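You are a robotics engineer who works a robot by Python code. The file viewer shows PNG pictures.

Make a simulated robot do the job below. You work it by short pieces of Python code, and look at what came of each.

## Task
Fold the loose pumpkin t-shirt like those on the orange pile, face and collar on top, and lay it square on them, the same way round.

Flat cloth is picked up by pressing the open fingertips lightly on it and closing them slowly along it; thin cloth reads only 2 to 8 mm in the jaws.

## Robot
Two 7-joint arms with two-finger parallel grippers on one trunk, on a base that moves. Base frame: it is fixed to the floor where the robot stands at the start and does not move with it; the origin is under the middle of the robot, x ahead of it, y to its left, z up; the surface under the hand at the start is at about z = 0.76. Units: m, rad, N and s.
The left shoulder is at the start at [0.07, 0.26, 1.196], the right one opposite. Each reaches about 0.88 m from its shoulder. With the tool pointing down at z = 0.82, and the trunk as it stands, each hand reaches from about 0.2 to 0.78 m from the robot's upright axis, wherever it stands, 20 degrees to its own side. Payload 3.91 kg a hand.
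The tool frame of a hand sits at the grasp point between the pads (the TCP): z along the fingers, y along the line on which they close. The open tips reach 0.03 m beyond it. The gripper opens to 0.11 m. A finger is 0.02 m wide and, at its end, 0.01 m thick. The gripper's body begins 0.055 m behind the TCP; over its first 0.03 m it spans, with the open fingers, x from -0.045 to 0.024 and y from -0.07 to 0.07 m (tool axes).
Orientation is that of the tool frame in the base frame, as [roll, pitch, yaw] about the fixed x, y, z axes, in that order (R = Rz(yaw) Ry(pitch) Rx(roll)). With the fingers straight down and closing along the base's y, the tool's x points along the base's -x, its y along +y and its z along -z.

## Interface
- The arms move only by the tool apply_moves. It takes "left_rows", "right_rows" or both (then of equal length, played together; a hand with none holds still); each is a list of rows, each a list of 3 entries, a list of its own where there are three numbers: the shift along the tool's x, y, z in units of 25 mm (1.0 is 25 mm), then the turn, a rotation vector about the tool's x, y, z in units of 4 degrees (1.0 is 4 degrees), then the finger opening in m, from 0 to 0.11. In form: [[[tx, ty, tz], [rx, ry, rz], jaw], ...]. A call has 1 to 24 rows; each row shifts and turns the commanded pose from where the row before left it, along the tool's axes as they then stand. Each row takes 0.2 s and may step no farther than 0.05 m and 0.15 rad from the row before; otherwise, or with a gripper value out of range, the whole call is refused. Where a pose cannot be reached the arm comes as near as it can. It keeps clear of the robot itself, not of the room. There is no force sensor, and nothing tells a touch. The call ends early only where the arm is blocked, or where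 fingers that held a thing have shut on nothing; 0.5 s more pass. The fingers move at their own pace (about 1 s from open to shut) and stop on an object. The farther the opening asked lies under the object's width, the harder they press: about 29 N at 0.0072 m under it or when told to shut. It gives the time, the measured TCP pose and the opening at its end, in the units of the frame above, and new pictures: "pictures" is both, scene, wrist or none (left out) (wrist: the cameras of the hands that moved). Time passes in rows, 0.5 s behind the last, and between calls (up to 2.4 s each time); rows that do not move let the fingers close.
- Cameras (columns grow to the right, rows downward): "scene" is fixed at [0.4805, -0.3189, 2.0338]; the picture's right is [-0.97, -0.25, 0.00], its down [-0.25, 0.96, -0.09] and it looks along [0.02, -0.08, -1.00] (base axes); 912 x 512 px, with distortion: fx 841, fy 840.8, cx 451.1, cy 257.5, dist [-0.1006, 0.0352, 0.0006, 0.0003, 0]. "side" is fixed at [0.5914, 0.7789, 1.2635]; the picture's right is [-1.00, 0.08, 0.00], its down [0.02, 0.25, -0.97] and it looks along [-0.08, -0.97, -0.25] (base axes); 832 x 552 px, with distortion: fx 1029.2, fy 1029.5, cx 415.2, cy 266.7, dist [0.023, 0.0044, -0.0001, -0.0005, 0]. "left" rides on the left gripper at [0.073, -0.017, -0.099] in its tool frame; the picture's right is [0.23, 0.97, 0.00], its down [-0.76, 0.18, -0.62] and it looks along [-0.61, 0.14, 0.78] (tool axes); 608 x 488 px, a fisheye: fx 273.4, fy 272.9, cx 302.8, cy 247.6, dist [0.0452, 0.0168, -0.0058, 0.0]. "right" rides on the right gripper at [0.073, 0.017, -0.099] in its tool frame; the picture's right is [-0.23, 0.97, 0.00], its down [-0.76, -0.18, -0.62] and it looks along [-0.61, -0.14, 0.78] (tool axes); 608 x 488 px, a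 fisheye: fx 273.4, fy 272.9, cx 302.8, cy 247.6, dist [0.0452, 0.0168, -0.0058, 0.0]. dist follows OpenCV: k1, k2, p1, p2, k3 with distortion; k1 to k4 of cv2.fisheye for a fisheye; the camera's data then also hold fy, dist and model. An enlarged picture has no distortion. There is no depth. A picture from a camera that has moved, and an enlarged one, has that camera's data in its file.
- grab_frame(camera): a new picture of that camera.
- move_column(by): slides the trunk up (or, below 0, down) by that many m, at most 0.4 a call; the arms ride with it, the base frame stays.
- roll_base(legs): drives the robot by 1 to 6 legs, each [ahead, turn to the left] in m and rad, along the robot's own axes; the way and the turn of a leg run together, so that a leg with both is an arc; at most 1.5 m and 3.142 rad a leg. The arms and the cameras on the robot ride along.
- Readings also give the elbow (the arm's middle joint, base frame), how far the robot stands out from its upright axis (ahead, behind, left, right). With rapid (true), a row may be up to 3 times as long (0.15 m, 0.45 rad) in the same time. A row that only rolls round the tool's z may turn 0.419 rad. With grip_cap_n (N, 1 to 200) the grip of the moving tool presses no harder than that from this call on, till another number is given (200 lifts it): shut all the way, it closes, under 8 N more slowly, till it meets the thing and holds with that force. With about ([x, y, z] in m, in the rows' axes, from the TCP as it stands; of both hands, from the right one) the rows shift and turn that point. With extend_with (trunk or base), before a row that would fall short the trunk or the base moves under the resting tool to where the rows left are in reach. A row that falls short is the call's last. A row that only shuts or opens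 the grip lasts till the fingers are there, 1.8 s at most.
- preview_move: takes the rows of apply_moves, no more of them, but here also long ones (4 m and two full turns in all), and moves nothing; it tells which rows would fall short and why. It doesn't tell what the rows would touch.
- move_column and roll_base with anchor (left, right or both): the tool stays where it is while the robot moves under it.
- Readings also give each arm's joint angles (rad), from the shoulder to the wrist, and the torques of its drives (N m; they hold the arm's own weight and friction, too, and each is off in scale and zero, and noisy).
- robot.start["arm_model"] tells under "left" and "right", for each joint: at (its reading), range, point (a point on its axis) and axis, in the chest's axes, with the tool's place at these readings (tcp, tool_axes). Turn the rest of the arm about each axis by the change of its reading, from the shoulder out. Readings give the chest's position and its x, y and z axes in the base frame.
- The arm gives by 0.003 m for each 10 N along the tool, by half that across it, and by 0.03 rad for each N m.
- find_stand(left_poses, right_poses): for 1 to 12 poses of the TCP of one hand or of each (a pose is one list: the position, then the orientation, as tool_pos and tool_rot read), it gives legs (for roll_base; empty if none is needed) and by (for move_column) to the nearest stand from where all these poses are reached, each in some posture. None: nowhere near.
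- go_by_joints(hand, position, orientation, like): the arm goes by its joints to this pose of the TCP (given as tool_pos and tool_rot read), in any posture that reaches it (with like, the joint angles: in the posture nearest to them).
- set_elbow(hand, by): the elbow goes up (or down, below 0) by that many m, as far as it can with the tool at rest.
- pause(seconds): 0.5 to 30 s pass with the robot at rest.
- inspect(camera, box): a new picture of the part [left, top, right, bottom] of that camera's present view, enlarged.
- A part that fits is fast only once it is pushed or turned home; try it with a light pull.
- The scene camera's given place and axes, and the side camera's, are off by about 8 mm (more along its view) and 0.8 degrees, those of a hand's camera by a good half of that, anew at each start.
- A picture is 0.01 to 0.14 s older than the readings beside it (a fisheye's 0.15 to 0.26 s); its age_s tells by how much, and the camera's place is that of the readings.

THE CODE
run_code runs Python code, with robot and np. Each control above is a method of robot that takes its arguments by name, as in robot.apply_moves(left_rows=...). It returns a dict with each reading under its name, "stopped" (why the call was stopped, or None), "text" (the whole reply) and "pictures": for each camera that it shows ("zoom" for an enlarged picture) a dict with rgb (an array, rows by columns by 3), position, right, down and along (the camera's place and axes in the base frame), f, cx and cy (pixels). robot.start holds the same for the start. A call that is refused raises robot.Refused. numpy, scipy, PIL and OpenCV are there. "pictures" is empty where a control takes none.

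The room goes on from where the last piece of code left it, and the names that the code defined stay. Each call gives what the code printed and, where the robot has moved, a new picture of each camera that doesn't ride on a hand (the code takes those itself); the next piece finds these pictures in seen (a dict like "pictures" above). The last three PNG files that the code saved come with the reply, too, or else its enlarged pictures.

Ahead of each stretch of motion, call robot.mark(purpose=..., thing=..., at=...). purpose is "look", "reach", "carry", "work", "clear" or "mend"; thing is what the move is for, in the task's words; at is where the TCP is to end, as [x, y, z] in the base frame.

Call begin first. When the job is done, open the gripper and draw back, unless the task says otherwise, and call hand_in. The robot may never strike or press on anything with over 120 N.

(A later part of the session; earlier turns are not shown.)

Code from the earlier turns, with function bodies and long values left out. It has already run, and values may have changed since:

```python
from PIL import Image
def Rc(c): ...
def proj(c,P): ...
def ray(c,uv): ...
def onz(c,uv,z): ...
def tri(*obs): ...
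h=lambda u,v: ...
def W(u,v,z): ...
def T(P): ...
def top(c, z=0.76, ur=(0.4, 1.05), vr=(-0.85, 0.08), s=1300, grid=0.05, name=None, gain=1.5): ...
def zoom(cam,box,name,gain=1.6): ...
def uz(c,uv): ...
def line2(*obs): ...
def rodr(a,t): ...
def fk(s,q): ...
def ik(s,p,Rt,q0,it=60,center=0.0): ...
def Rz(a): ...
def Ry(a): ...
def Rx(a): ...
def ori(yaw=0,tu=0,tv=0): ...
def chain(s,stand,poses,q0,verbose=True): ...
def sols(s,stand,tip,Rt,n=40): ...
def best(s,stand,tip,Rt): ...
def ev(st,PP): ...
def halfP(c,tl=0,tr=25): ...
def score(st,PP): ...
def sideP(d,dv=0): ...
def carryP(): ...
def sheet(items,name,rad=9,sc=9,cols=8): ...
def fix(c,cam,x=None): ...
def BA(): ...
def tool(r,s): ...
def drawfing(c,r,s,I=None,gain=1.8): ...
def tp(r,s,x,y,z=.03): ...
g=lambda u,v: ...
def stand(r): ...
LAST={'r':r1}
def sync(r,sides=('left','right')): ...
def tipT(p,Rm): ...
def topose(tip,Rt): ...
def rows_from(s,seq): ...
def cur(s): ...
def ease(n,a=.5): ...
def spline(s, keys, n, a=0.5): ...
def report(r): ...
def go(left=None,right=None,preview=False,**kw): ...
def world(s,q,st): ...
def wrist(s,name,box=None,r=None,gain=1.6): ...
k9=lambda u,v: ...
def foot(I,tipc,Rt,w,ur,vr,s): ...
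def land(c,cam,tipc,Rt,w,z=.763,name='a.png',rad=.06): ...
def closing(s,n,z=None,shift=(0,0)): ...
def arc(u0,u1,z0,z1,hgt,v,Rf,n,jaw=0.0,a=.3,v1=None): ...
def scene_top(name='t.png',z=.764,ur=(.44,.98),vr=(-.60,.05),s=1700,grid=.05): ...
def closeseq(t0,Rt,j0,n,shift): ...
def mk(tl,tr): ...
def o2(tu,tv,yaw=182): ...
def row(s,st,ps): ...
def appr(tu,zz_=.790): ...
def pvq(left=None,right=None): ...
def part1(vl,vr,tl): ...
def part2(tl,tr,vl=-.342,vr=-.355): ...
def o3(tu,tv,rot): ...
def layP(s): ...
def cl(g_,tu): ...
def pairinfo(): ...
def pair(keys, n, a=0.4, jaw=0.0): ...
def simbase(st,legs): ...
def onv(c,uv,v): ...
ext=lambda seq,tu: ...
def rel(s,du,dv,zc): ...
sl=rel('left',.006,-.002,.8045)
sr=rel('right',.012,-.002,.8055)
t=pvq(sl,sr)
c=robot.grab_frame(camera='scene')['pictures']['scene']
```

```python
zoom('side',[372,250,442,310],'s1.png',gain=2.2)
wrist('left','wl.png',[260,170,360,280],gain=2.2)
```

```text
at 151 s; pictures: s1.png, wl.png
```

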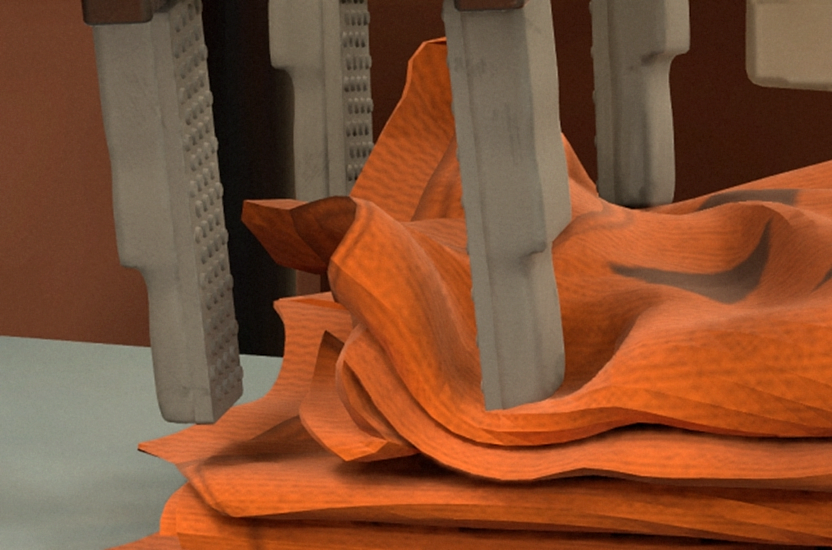

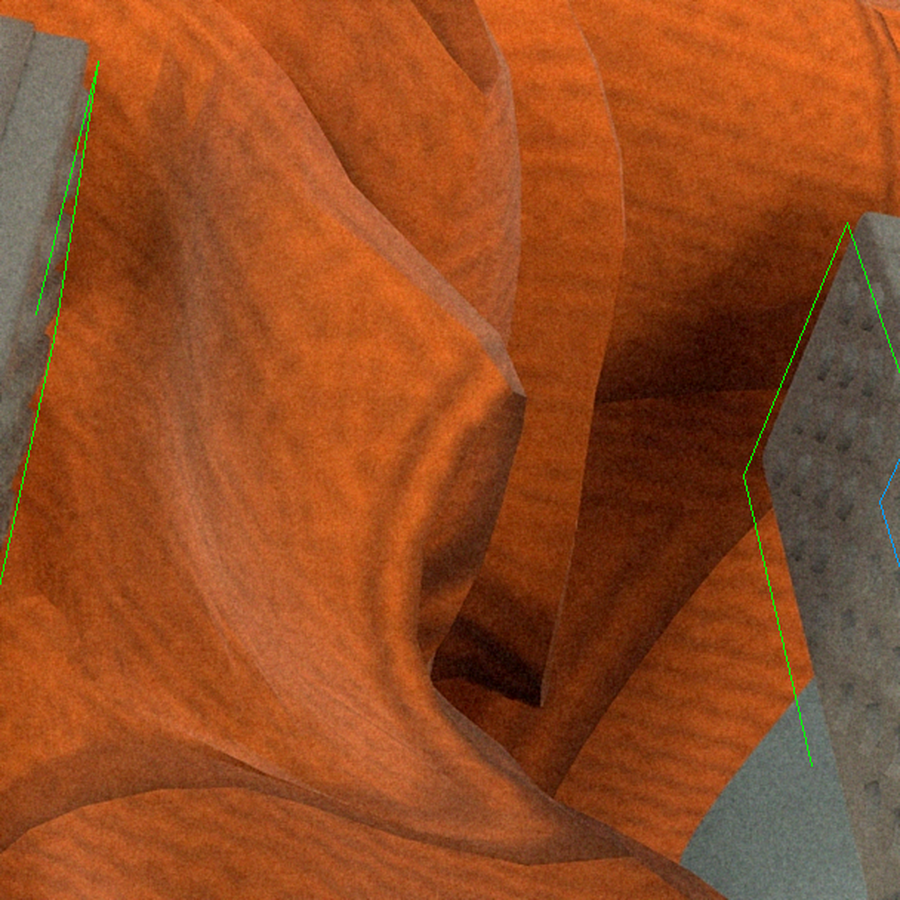

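```python
def inner(s):
    t,R_,j=cur(s); return t-R_[:,1]*(j/2+.005)
def fromInner(p,R_,j): return np.array(p,float)+R_[:,1]*(j/2+.005)
J=.048
plan={}
for s,a,us in (('left',9,(.718,.748,.772)),('right',14,(.731,.758,.780))):
    t,R_,j=cur(s); p=inner(s); print(s,p)
    ks=[]
    for f,u,z,aa in ((.3,us[0],.8185,.25*a),(.68,us[1],.8205,.7*a),(1,us[2],.822,a)):
        Rk=Ry(-aa)@R_; ks.append((f,fromInner((u,p[1],z),Rk,J),Rk,J))
    plan[s]=spline(s,ks,10,.4)
    for q in plan[s]: print(np.round(q[0]-q[1][:,1]*(J/2+.005),4),np.round(q[0]+q[1][:,1]*(J/2+.005),4))
print(pvq(plan['left'],plan['right']))
```

```text
left [ 0.71076083 -0.59270313  0.80613086]
[ 0.7113 -0.5927  0.81  ] [ 0.7691 -0.5902  0.8053]
[ 0.7133 -0.5927  0.8144] [ 0.7711 -0.5902  0.8104]
[ 0.7168 -0.5927  0.8179] [ 0.7746 -0.5902  0.8146]
[ 0.7223 -0.5927  0.8193] [ 0.7802 -0.5902  0.8172]
[ 0.732  -0.5927  0.8199] [ 0.7899 -0.5902  0.8191]
[ 0.7429 -0.5927  0.8203] [ 0.8009 -0.5902  0.8207]
[ 0.7521 -0.5927  0.8208] [ 0.81   -0.5902  0.8223]
[ 0.76   -0.5927  0.8213] [ 0.8179 -0.5902  0.8238]
[ 0.7668 -0.5927  0.8217] [ 0.8246 -0.5902  0.8249]
[ 0.772  -0.5927  0.822 ] [ 0.8298 -0.5902  0.8258]
right [ 0.72548432 -0.72451961  0.80726544]
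[ 0.7259 -0.7245  0.8108] [ 0.7837 -0.7226  0.8061]
[ 0.7274 -0.7245  0.8147] [ 0.7852 -0.7226  0.811 ]
[ 0.73   -0.7245  0.8179] [ 0.788  -0.7226  0.8155]
[ 0.7346 -0.7245  0.8193] [ 0.7926 -0.7226  0.8187]
[ 0.7434 -0.7245  0.82  ] [ 0.8013 -0.7226  0.8213]
[ 0.7534 -0.7245  0.8203] [ 0.8112 -0.7226  0.8237]
[ 0.7617 -0.7245  0.8208] [ 0.8195 -0.7226  0.8259]
[ 0.769  -0.7245  0.8213] [ 0.8266 -0.7226  0.8278]
[ 0.7752 -0.7245  0.8217] [ 0.8326 -0.7226  0.8294]
[ 0.78   -0.7245  0.822 ] [ 0.8373 -0.7226  0.8306]
every row is in reach
at 151 s; pictures: scene, side
```

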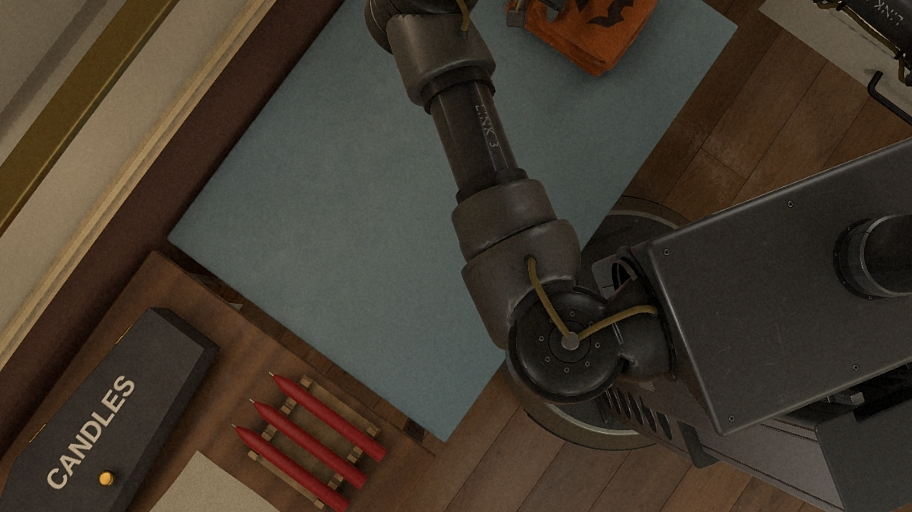

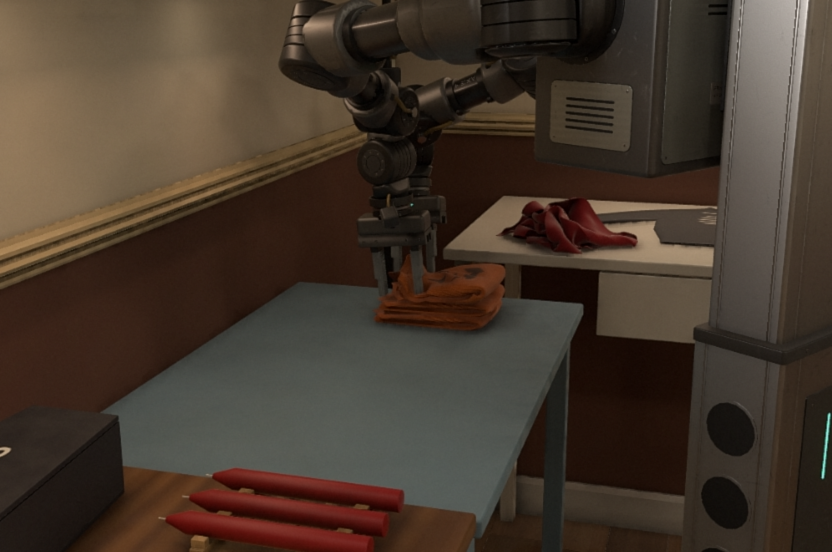

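```python
robot.mark(purpose='work',thing='pumpkin t-shirt',at=[float(x) for x in topose(*plan['left'][-1][:2])[0]])
r=go(plan['left'][:6],plan['right'][:6])
zoom('side',[360,230,530,345],'s0.png')
wrist('left','wl.png',[150,60,460,330])
wrist('right','wr.png',[150,60,460,330])
```

```text
stopped: None t 152.5 stand [  0.268  -0.347 -33.431   1.261]
left tip [ 0.7719 -0.5919  0.8213] off mm [-0.  -0.4  0.8] rot 0.005 jaw 0.0476 q [1.517, 0.066, -2.059, 1.297, -1.07, 0.068, 1.894] tq [23.67, 0.29, 7.0, -0.78, 0.05, -0.24, -0.07] elb [ 0.78 -0.38  1.23]
right tip [ 0.782  -0.7234  0.8231] off mm [-0.3  0.1  1.1] rot 0.002 jaw 0.0476 q [1.473, -0.15, -2.334, 0.654, -0.808, 0.677, -2.677] tq [18.56, -0.85, 3.76, -3.28, 0.18, 0.24, 0.09] elb [ 0.53 -0.74  1.2 ]
at 153 s; pictures: scene, side, s0.png, wl.png, wr.png
```

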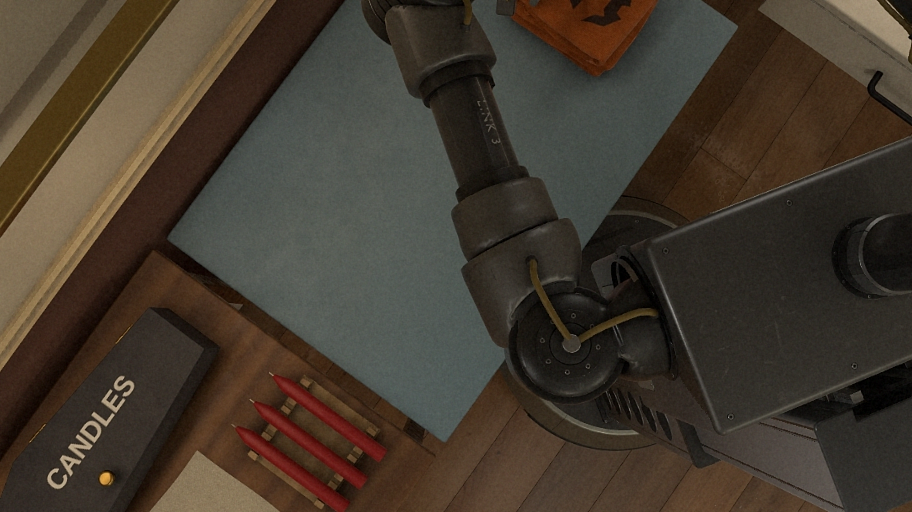

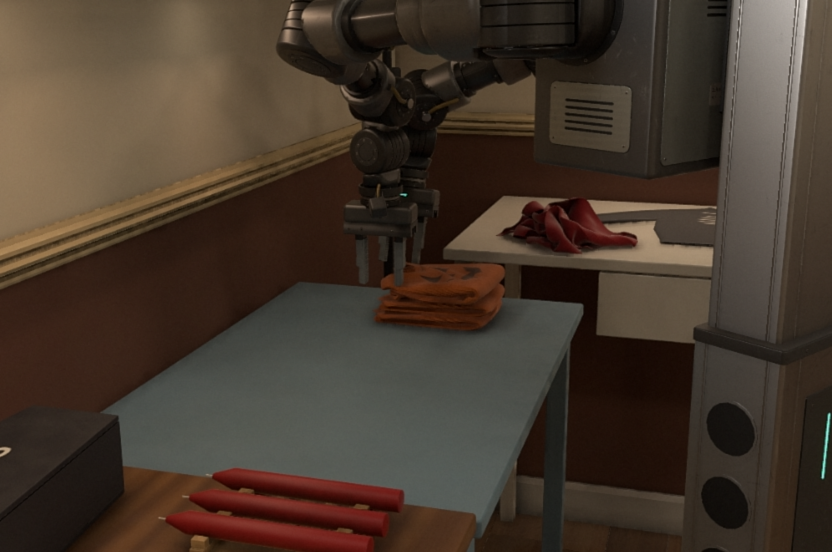

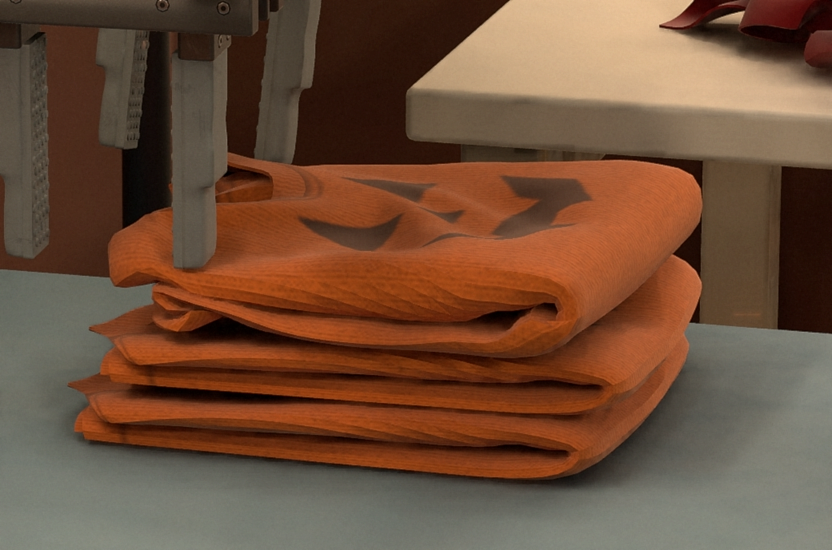

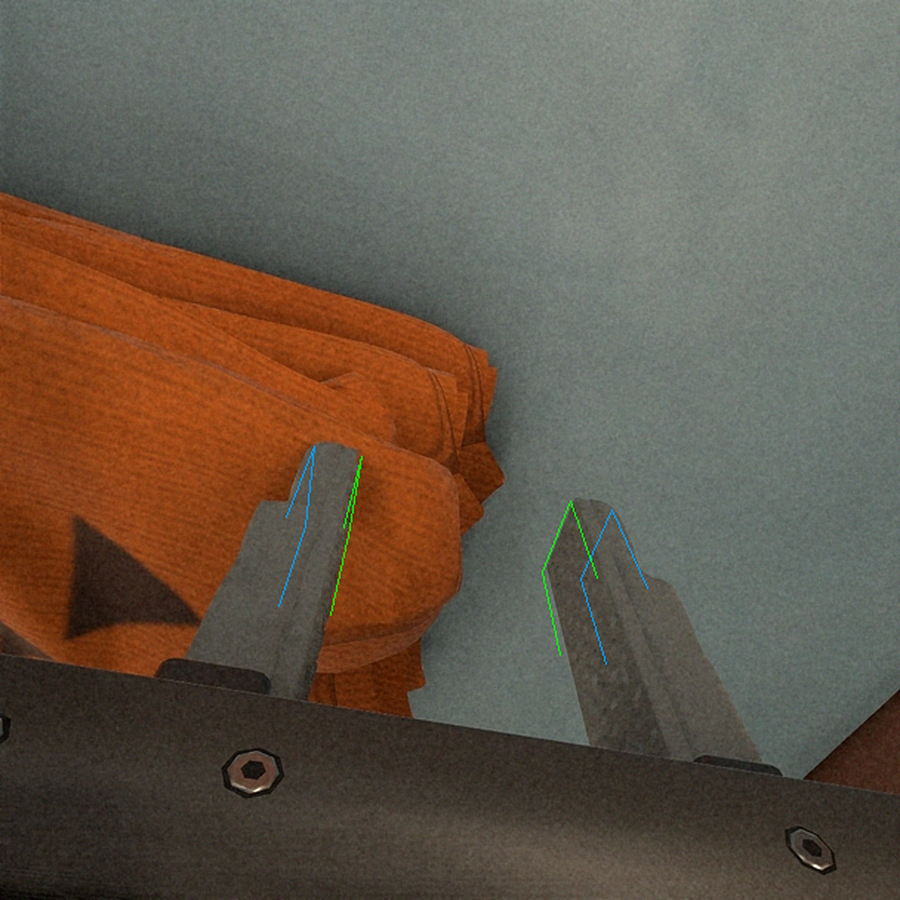

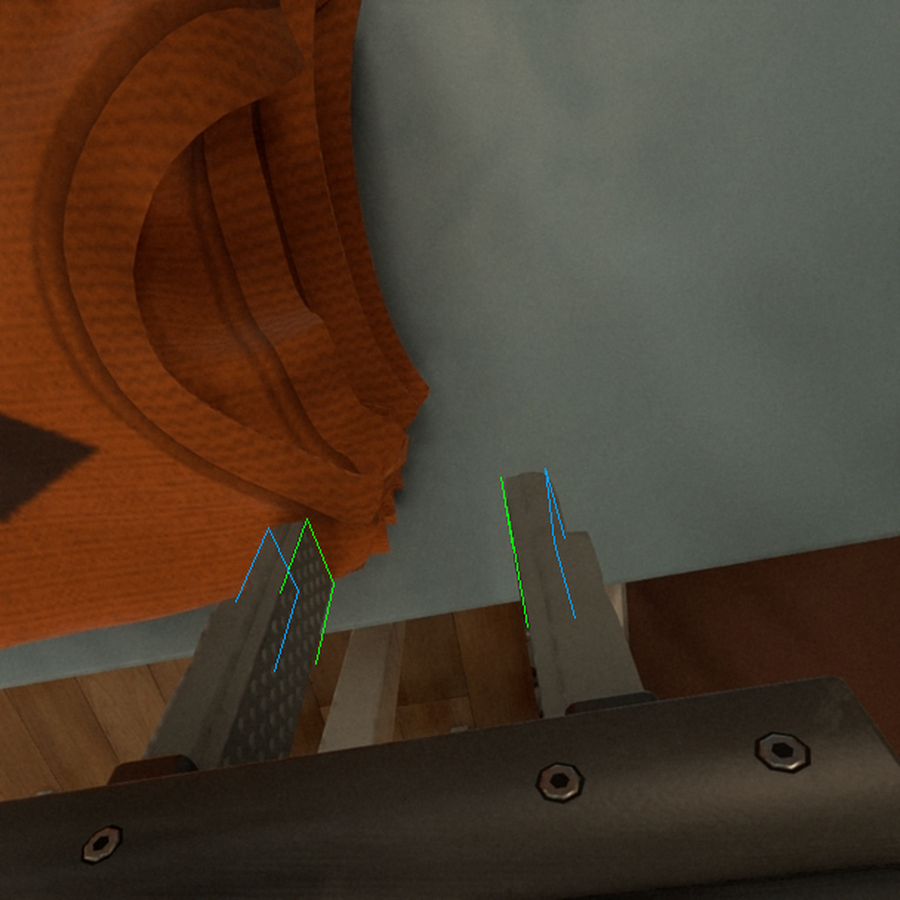

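```python
ims=[]
for cam in ('left','right'):
    c=robot.grab_frame(camera=cam)['pictures'][cam]
    ims.append(top(fix(c,cam),z=.82,ur=(.54,.84),vr=(-.80,-.52),s=2400,grid=.02,gain=1.8))
I=Image.new('RGB',(sum(i.width for i in ims),ims[0].height)); x=0
for i in ims: I.paste(i,(x,0)); x+=i.width
I.save('t.png')
c=robot.inspect(camera='scene',box=[490,0,680,100])['pictures']['zoom']
Image.fromarray(np.clip(c['rgb']*1.8,0,255).astype(np.uint8)).save('sc.png')
top(fix(c,'scene'),z=.81,ur=(.54,.84),vr=(-.80,-.52),s=2400,grid=.02,gain=1.8,name='t2.png')
```

```text
at 153 s; pictures: t.png, sc.png, t2.png
```

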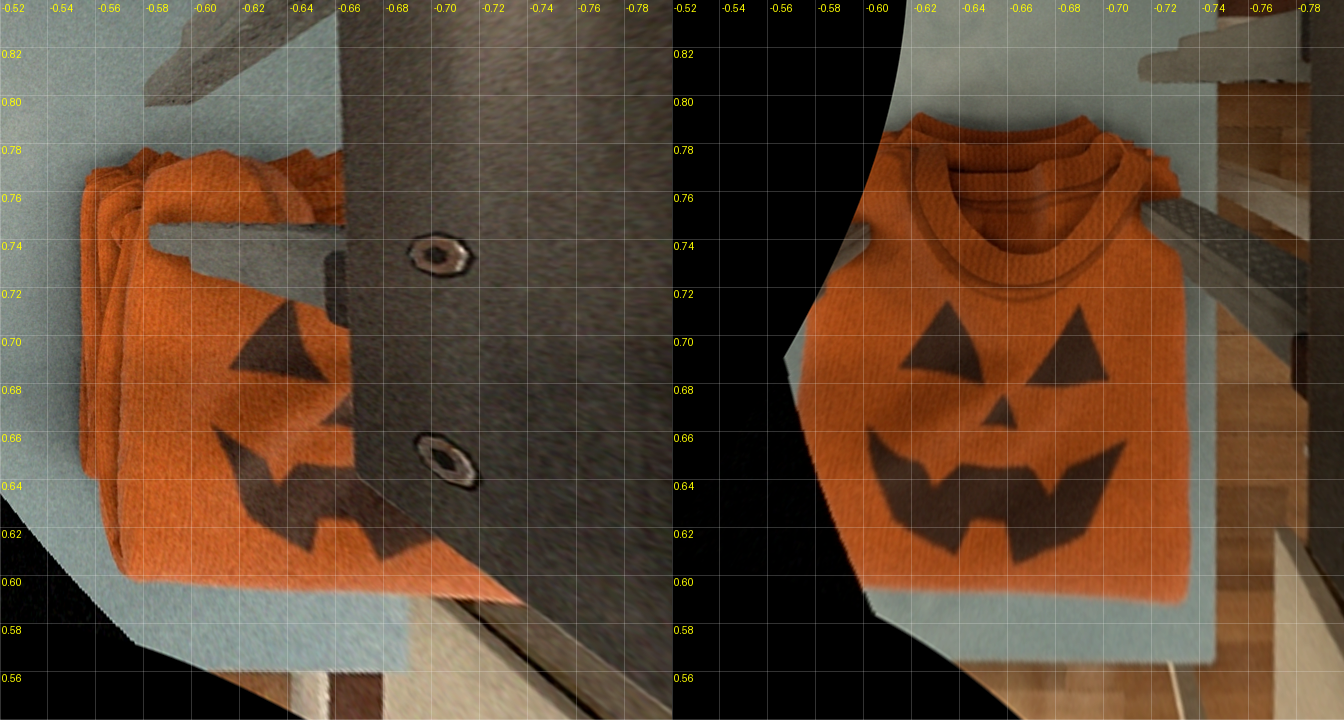

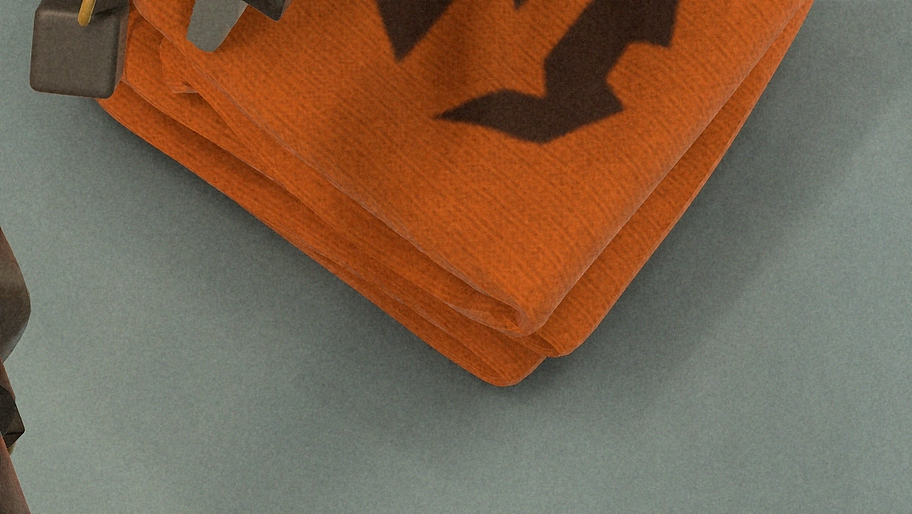

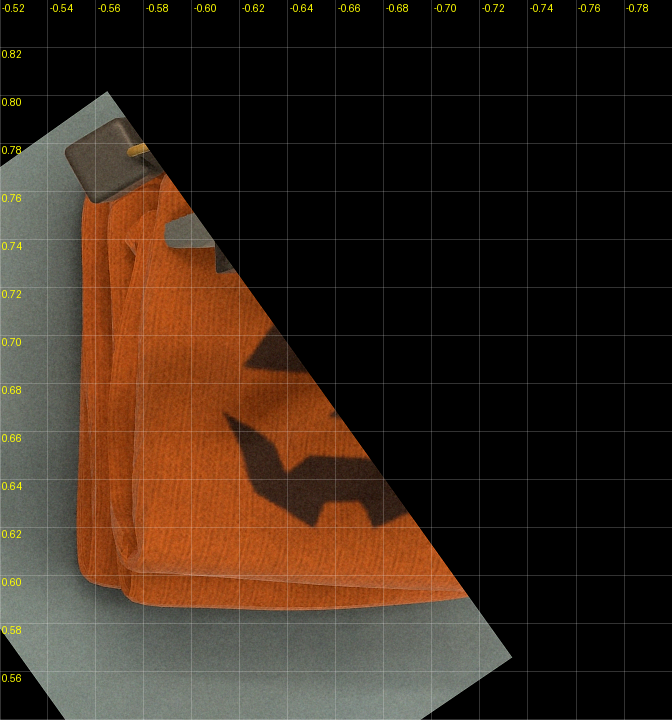

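```python
plan={}
for s,end,unlean in (('left',(0.68,-0.50,0.98),0),('right',(0.64,-0.73,0.98),1)):
    t,R_,j=cur(s)
    ks=[(.22,t+np.array([0,0,.035]),R_,j),(.5,t+np.array([-.02,(end[1]-t[1])*.2,.095]),R_,.07),(1,np.array(end),R_,.10)]
    plan[s]=spline(s,ks,11,.5)
    for q in plan[s]: print(s,np.round(q[0],3),round(q[2],3))
txt=pvq(plan['left'],plan['right']); print(txt)
if 'every row' in txt:
    robot.mark(purpose='clear',thing='pumpkin t-shirt',at=[float(x) for x in topose(*plan['left'][-1][:2])[0]])
    r=go(plan['left'],plan['right'])
    zoom('side',[360,230,530,345],'s0.png')
    ims=[]
    for cam in ('left','right'):
        c=robot.grab_frame(camera=cam)['pictures'][cam]
        ims.append(top(fix(c,cam),z=.82,ur=(.54,.84),vr=(-.80,-.52),s=2400,grid=.02,gain=1.8))
    I=Image.new('RGB',(sum(i.width for i in ims),ims[0].height)); x=0
    for i in ims: I.paste(i,(x,0)); x+=i.width
    I.save('t.png')
```

```text
left [ 0.772 -0.591  0.829] 0.048
left [ 0.772 -0.591  0.841] 0.048
left [ 0.772 -0.591  0.857] 0.049
left [ 0.767 -0.587  0.88 ] 0.057
left [ 0.757 -0.578  0.905] 0.066
left [ 0.746 -0.568  0.925] 0.073
left [ 0.733 -0.555  0.942] 0.08
left [ 0.719 -0.54   0.956] 0.086
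left [ 0.704 -0.525  0.968] 0.092
left [ 0.691 -0.511  0.975] 0.097
left [ 0.68 -0.5   0.98] 0.1
right [ 0.782 -0.724  0.83 ] 0.048
right [ 0.782 -0.724  0.842] 0.048
right [ 0.782 -0.724  0.858] 0.049
right [ 0.778 -0.724  0.881] 0.057
right [ 0.768 -0.724  0.906] 0.066
right [ 0.755 -0.725  0.926] 0.073
right [ 0.736 -0.726  0.943] 0.08
right [ 0.711 -0.727  0.957] 0.086
right [ 0.685 -0.728  0.968] 0.092
right [ 0.66  -0.729  0.976] 0.097
right [ 0.64 -0.73  0.98] 0.1
every row is in reach
stopped: None t 155.2 stand [  0.268  -0.346 -33.431   1.262]
left tip [ 0.6801 -0.4996  0.9809] off mm [0.1 0.4 0.9] rot 0.003 jaw 0.1001 q [1.843, 0.244, -1.89, 2.089, -1.225, 0.096, 2.45] tq [20.07, 1.19, 7.63, -1.32, 0.01, -0.02, -0.11] elb [ 0.81 -0.32  1.35]
right tip [ 0.6395 -0.7294  0.9809] off mm [-0.5  0.6  0.9] rot 0.006 jaw 0.1001 q [1.85, 0.37, -2.028, 1.724, -0.977, 0.328, -2.379] tq [16.42, -0.17, 8.21, -1.72, 0.26, 0.19, -0.02] elb [ 0.42 -0.89  1.35]
at 155 s; pictures: scene, side, s0.png, t.png
```

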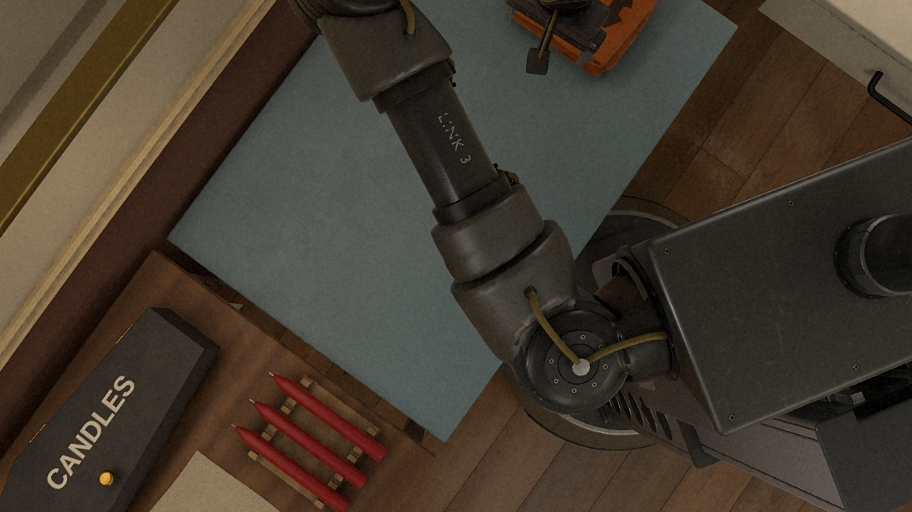

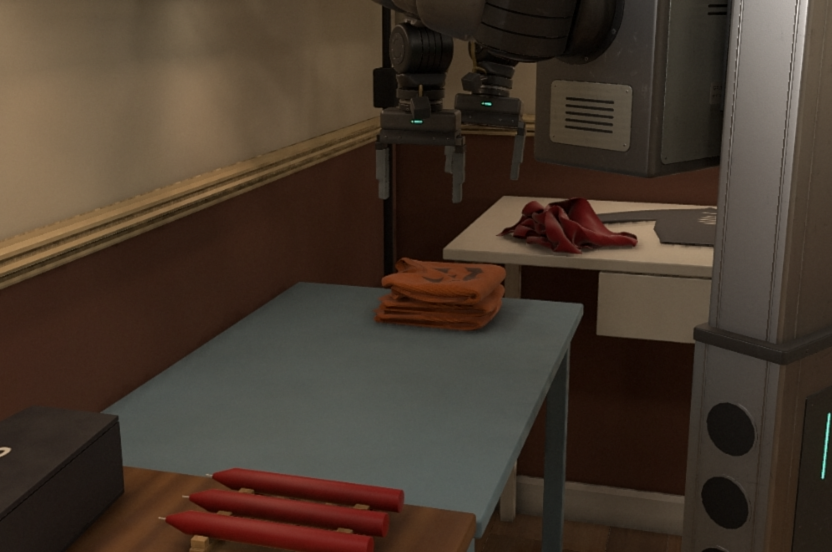

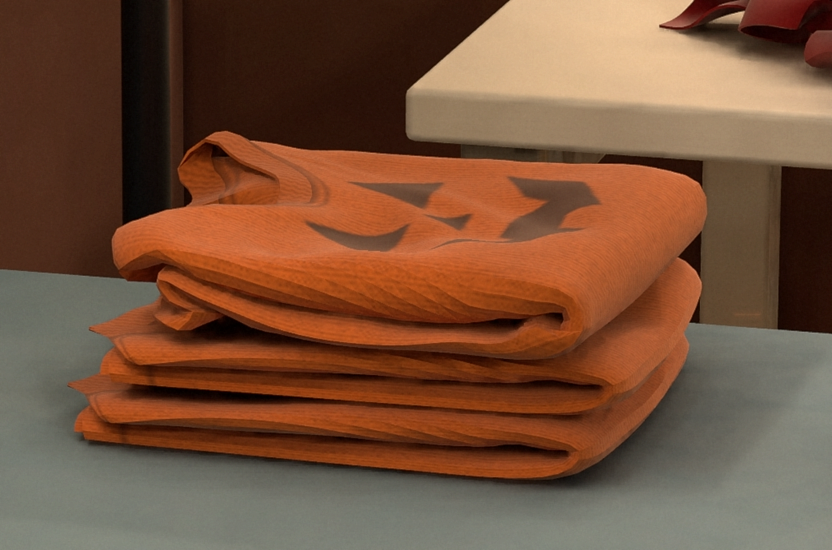

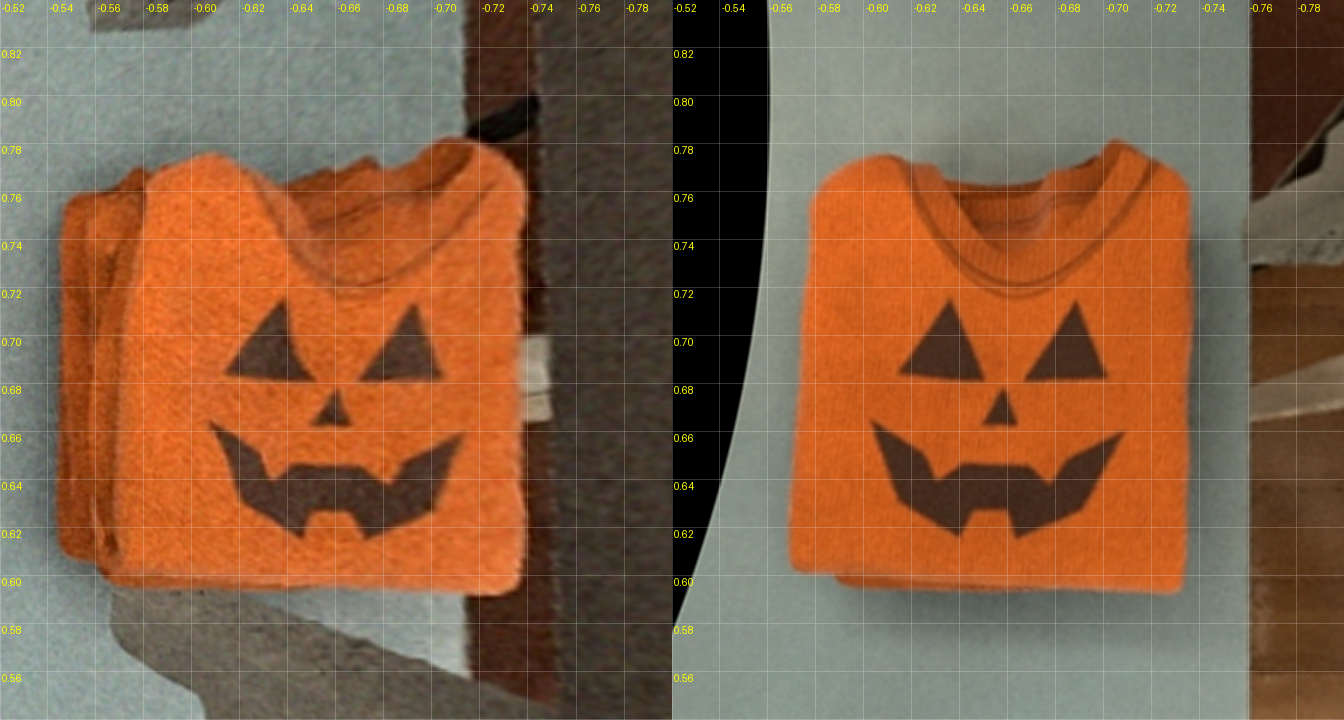

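```python
cs=zoom('side',[360,230,530,345],'s0.png')
cr=robot.grab_frame(camera='right')['pictures']['right']; cl=robot.grab_frame(camera='left')['pictures']['left']
crf,clf,csf=fix(cr,'right'),fix(cl,'left'),fix(cs,'side')
def rp(x,y,c,x0): return proj(c,W(.84-y/2400,-.52-(x-x0)/2400,.82))
pts={'eyeL top':((949,299),(307,222)),'eyeR top':((1076,301),(350,184)),'right collar tip':((1116,143),(190,152)),'mouth R':((1124,432),(508,177))}
for k,(a,b) in pts.items():
    try: print(k,tri([(crf,rp(*a,crf,672)),(csf,b)]))
    except Exception as e:
        try: print(k,tri(crf,rp(*a,crf,672),csf,b))
        except Exception as e2: print(k,e,e2)
Image.fromarray(np.clip(cl['rgb']*1.7,0,255).astype(np.uint8)).resize((1216,976),Image.LANCZOS).save('wl.png')
Image.fromarray(np.clip(cr['rgb']*1.7,0,255).astype(np.uint8)).resize((1216,976),Image.LANCZOS).save('wr.png')
```

```text
eyeL top 'tuple' object has no attribute 'get' too many values to unpack (expected 2)
eyeR top 'tuple' object has no attribute 'get' too many values to unpack (expected 2)
right collar tip 'tuple' object has no attribute 'get' too many values to unpack (expected 2)
mouth R 'tuple' object has no attribute 'get' too many values to unpack (expected 2)
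at 155 s; pictures: s0.png, wl.png, wr.png
```

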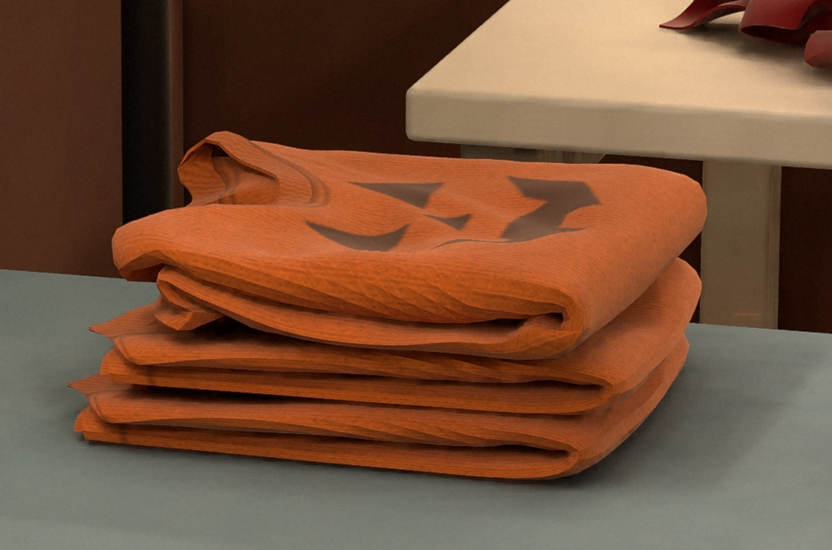

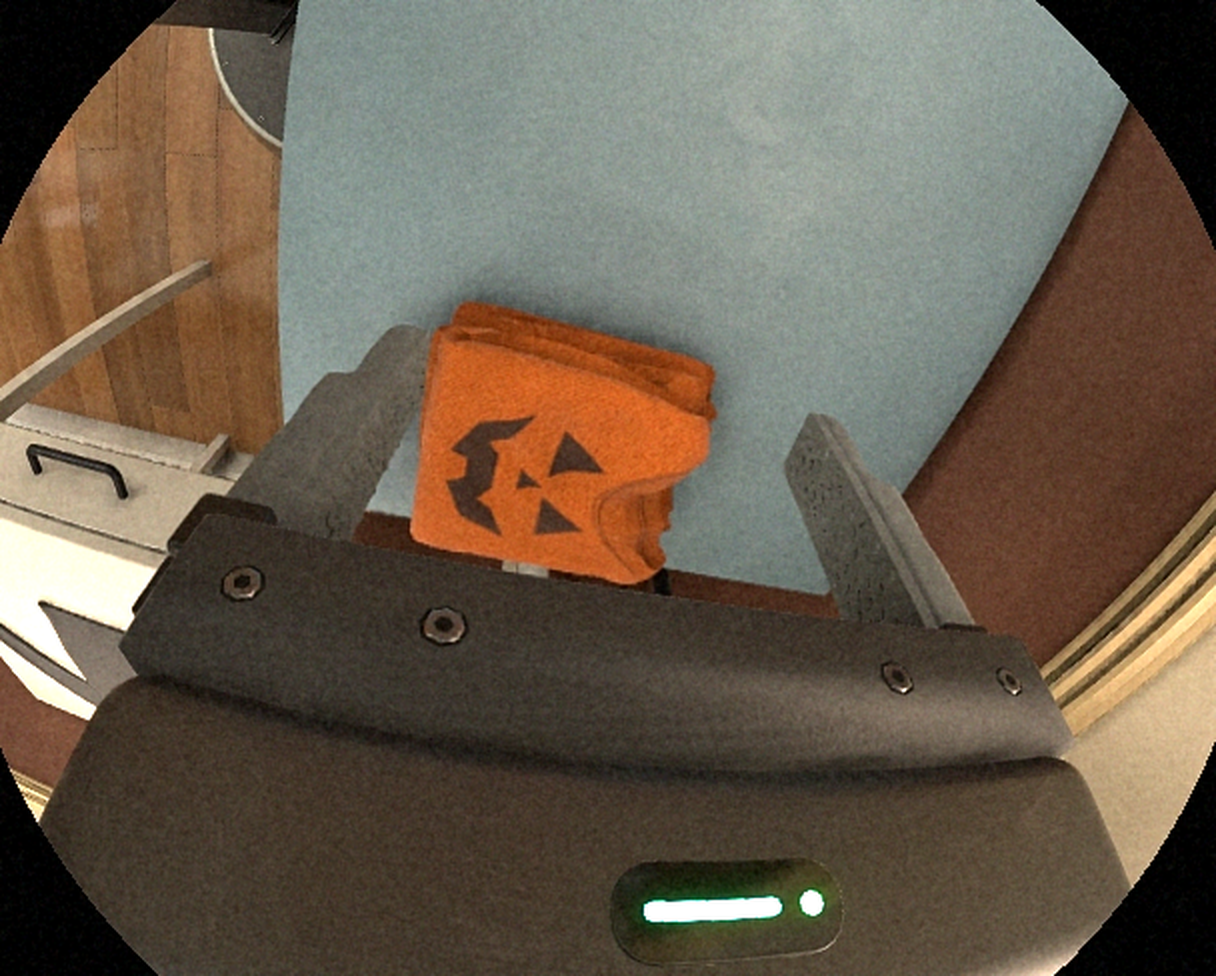

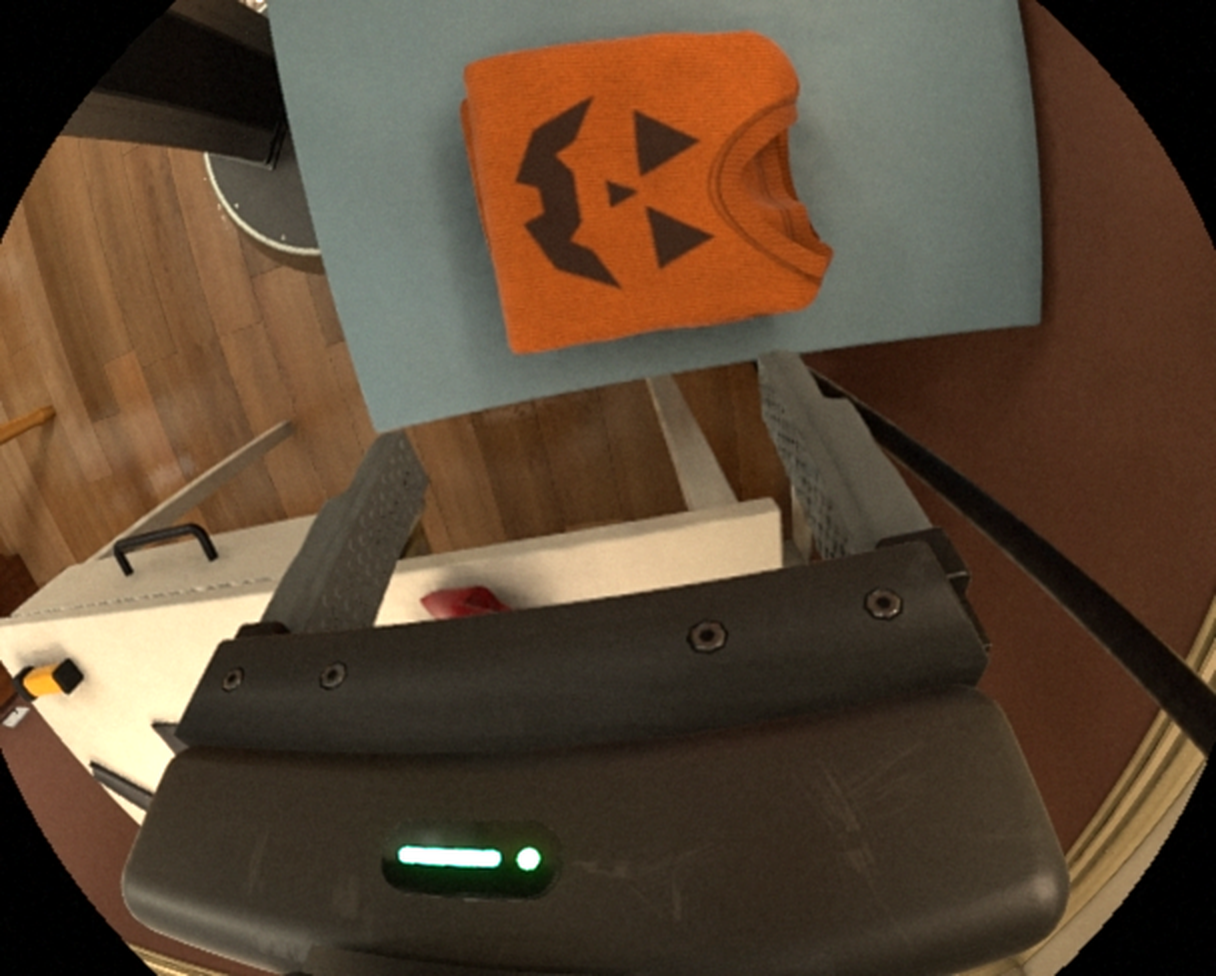

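```python
for k,(a,b) in pts.items():
    P,res=tri((crf,rp(*a,crf,672)),(csf,b)); print(k,np.round(T(P),4),res)
for k,b,v in (('right shoulder top',(220,131),-.725),('left shoulder top',(170,210),-.60),('fold top left',(565,292),-.575),('pile top left mid',(420,362),-.572)):
    print(k,np.round(T(onv(csf,b,v)),4) if np.linalg.norm(onv(csf,b,v)[:2]-W(.7,-.65,0)[:2])<.2 else np.round(onv(csf,b,v),4))
```

```text
eyeL top [ 0.7148 -0.636   0.8236] [0. 0.]
eyeR top [ 0.7138 -0.6883  0.824 ] [0. 0.]
right collar tip [ 0.7778 -0.7045  0.8271] [0.0003 0.0003]
mouth R [ 0.6604 -0.7078  0.8254] [0.0005 0.0005]
right shoulder top [ 0.7729 -0.725   0.8304]
left shoulder top [ 0.7529 -0.6     0.8343]
fold top left [ 0.6097 -0.575   0.8235]
pile top left mid [ 0.6578 -0.572   0.7965]
at 155 s; pictures: none, as the robot has not moved
```

Request:
hand_in()

```text
Handed in.
```

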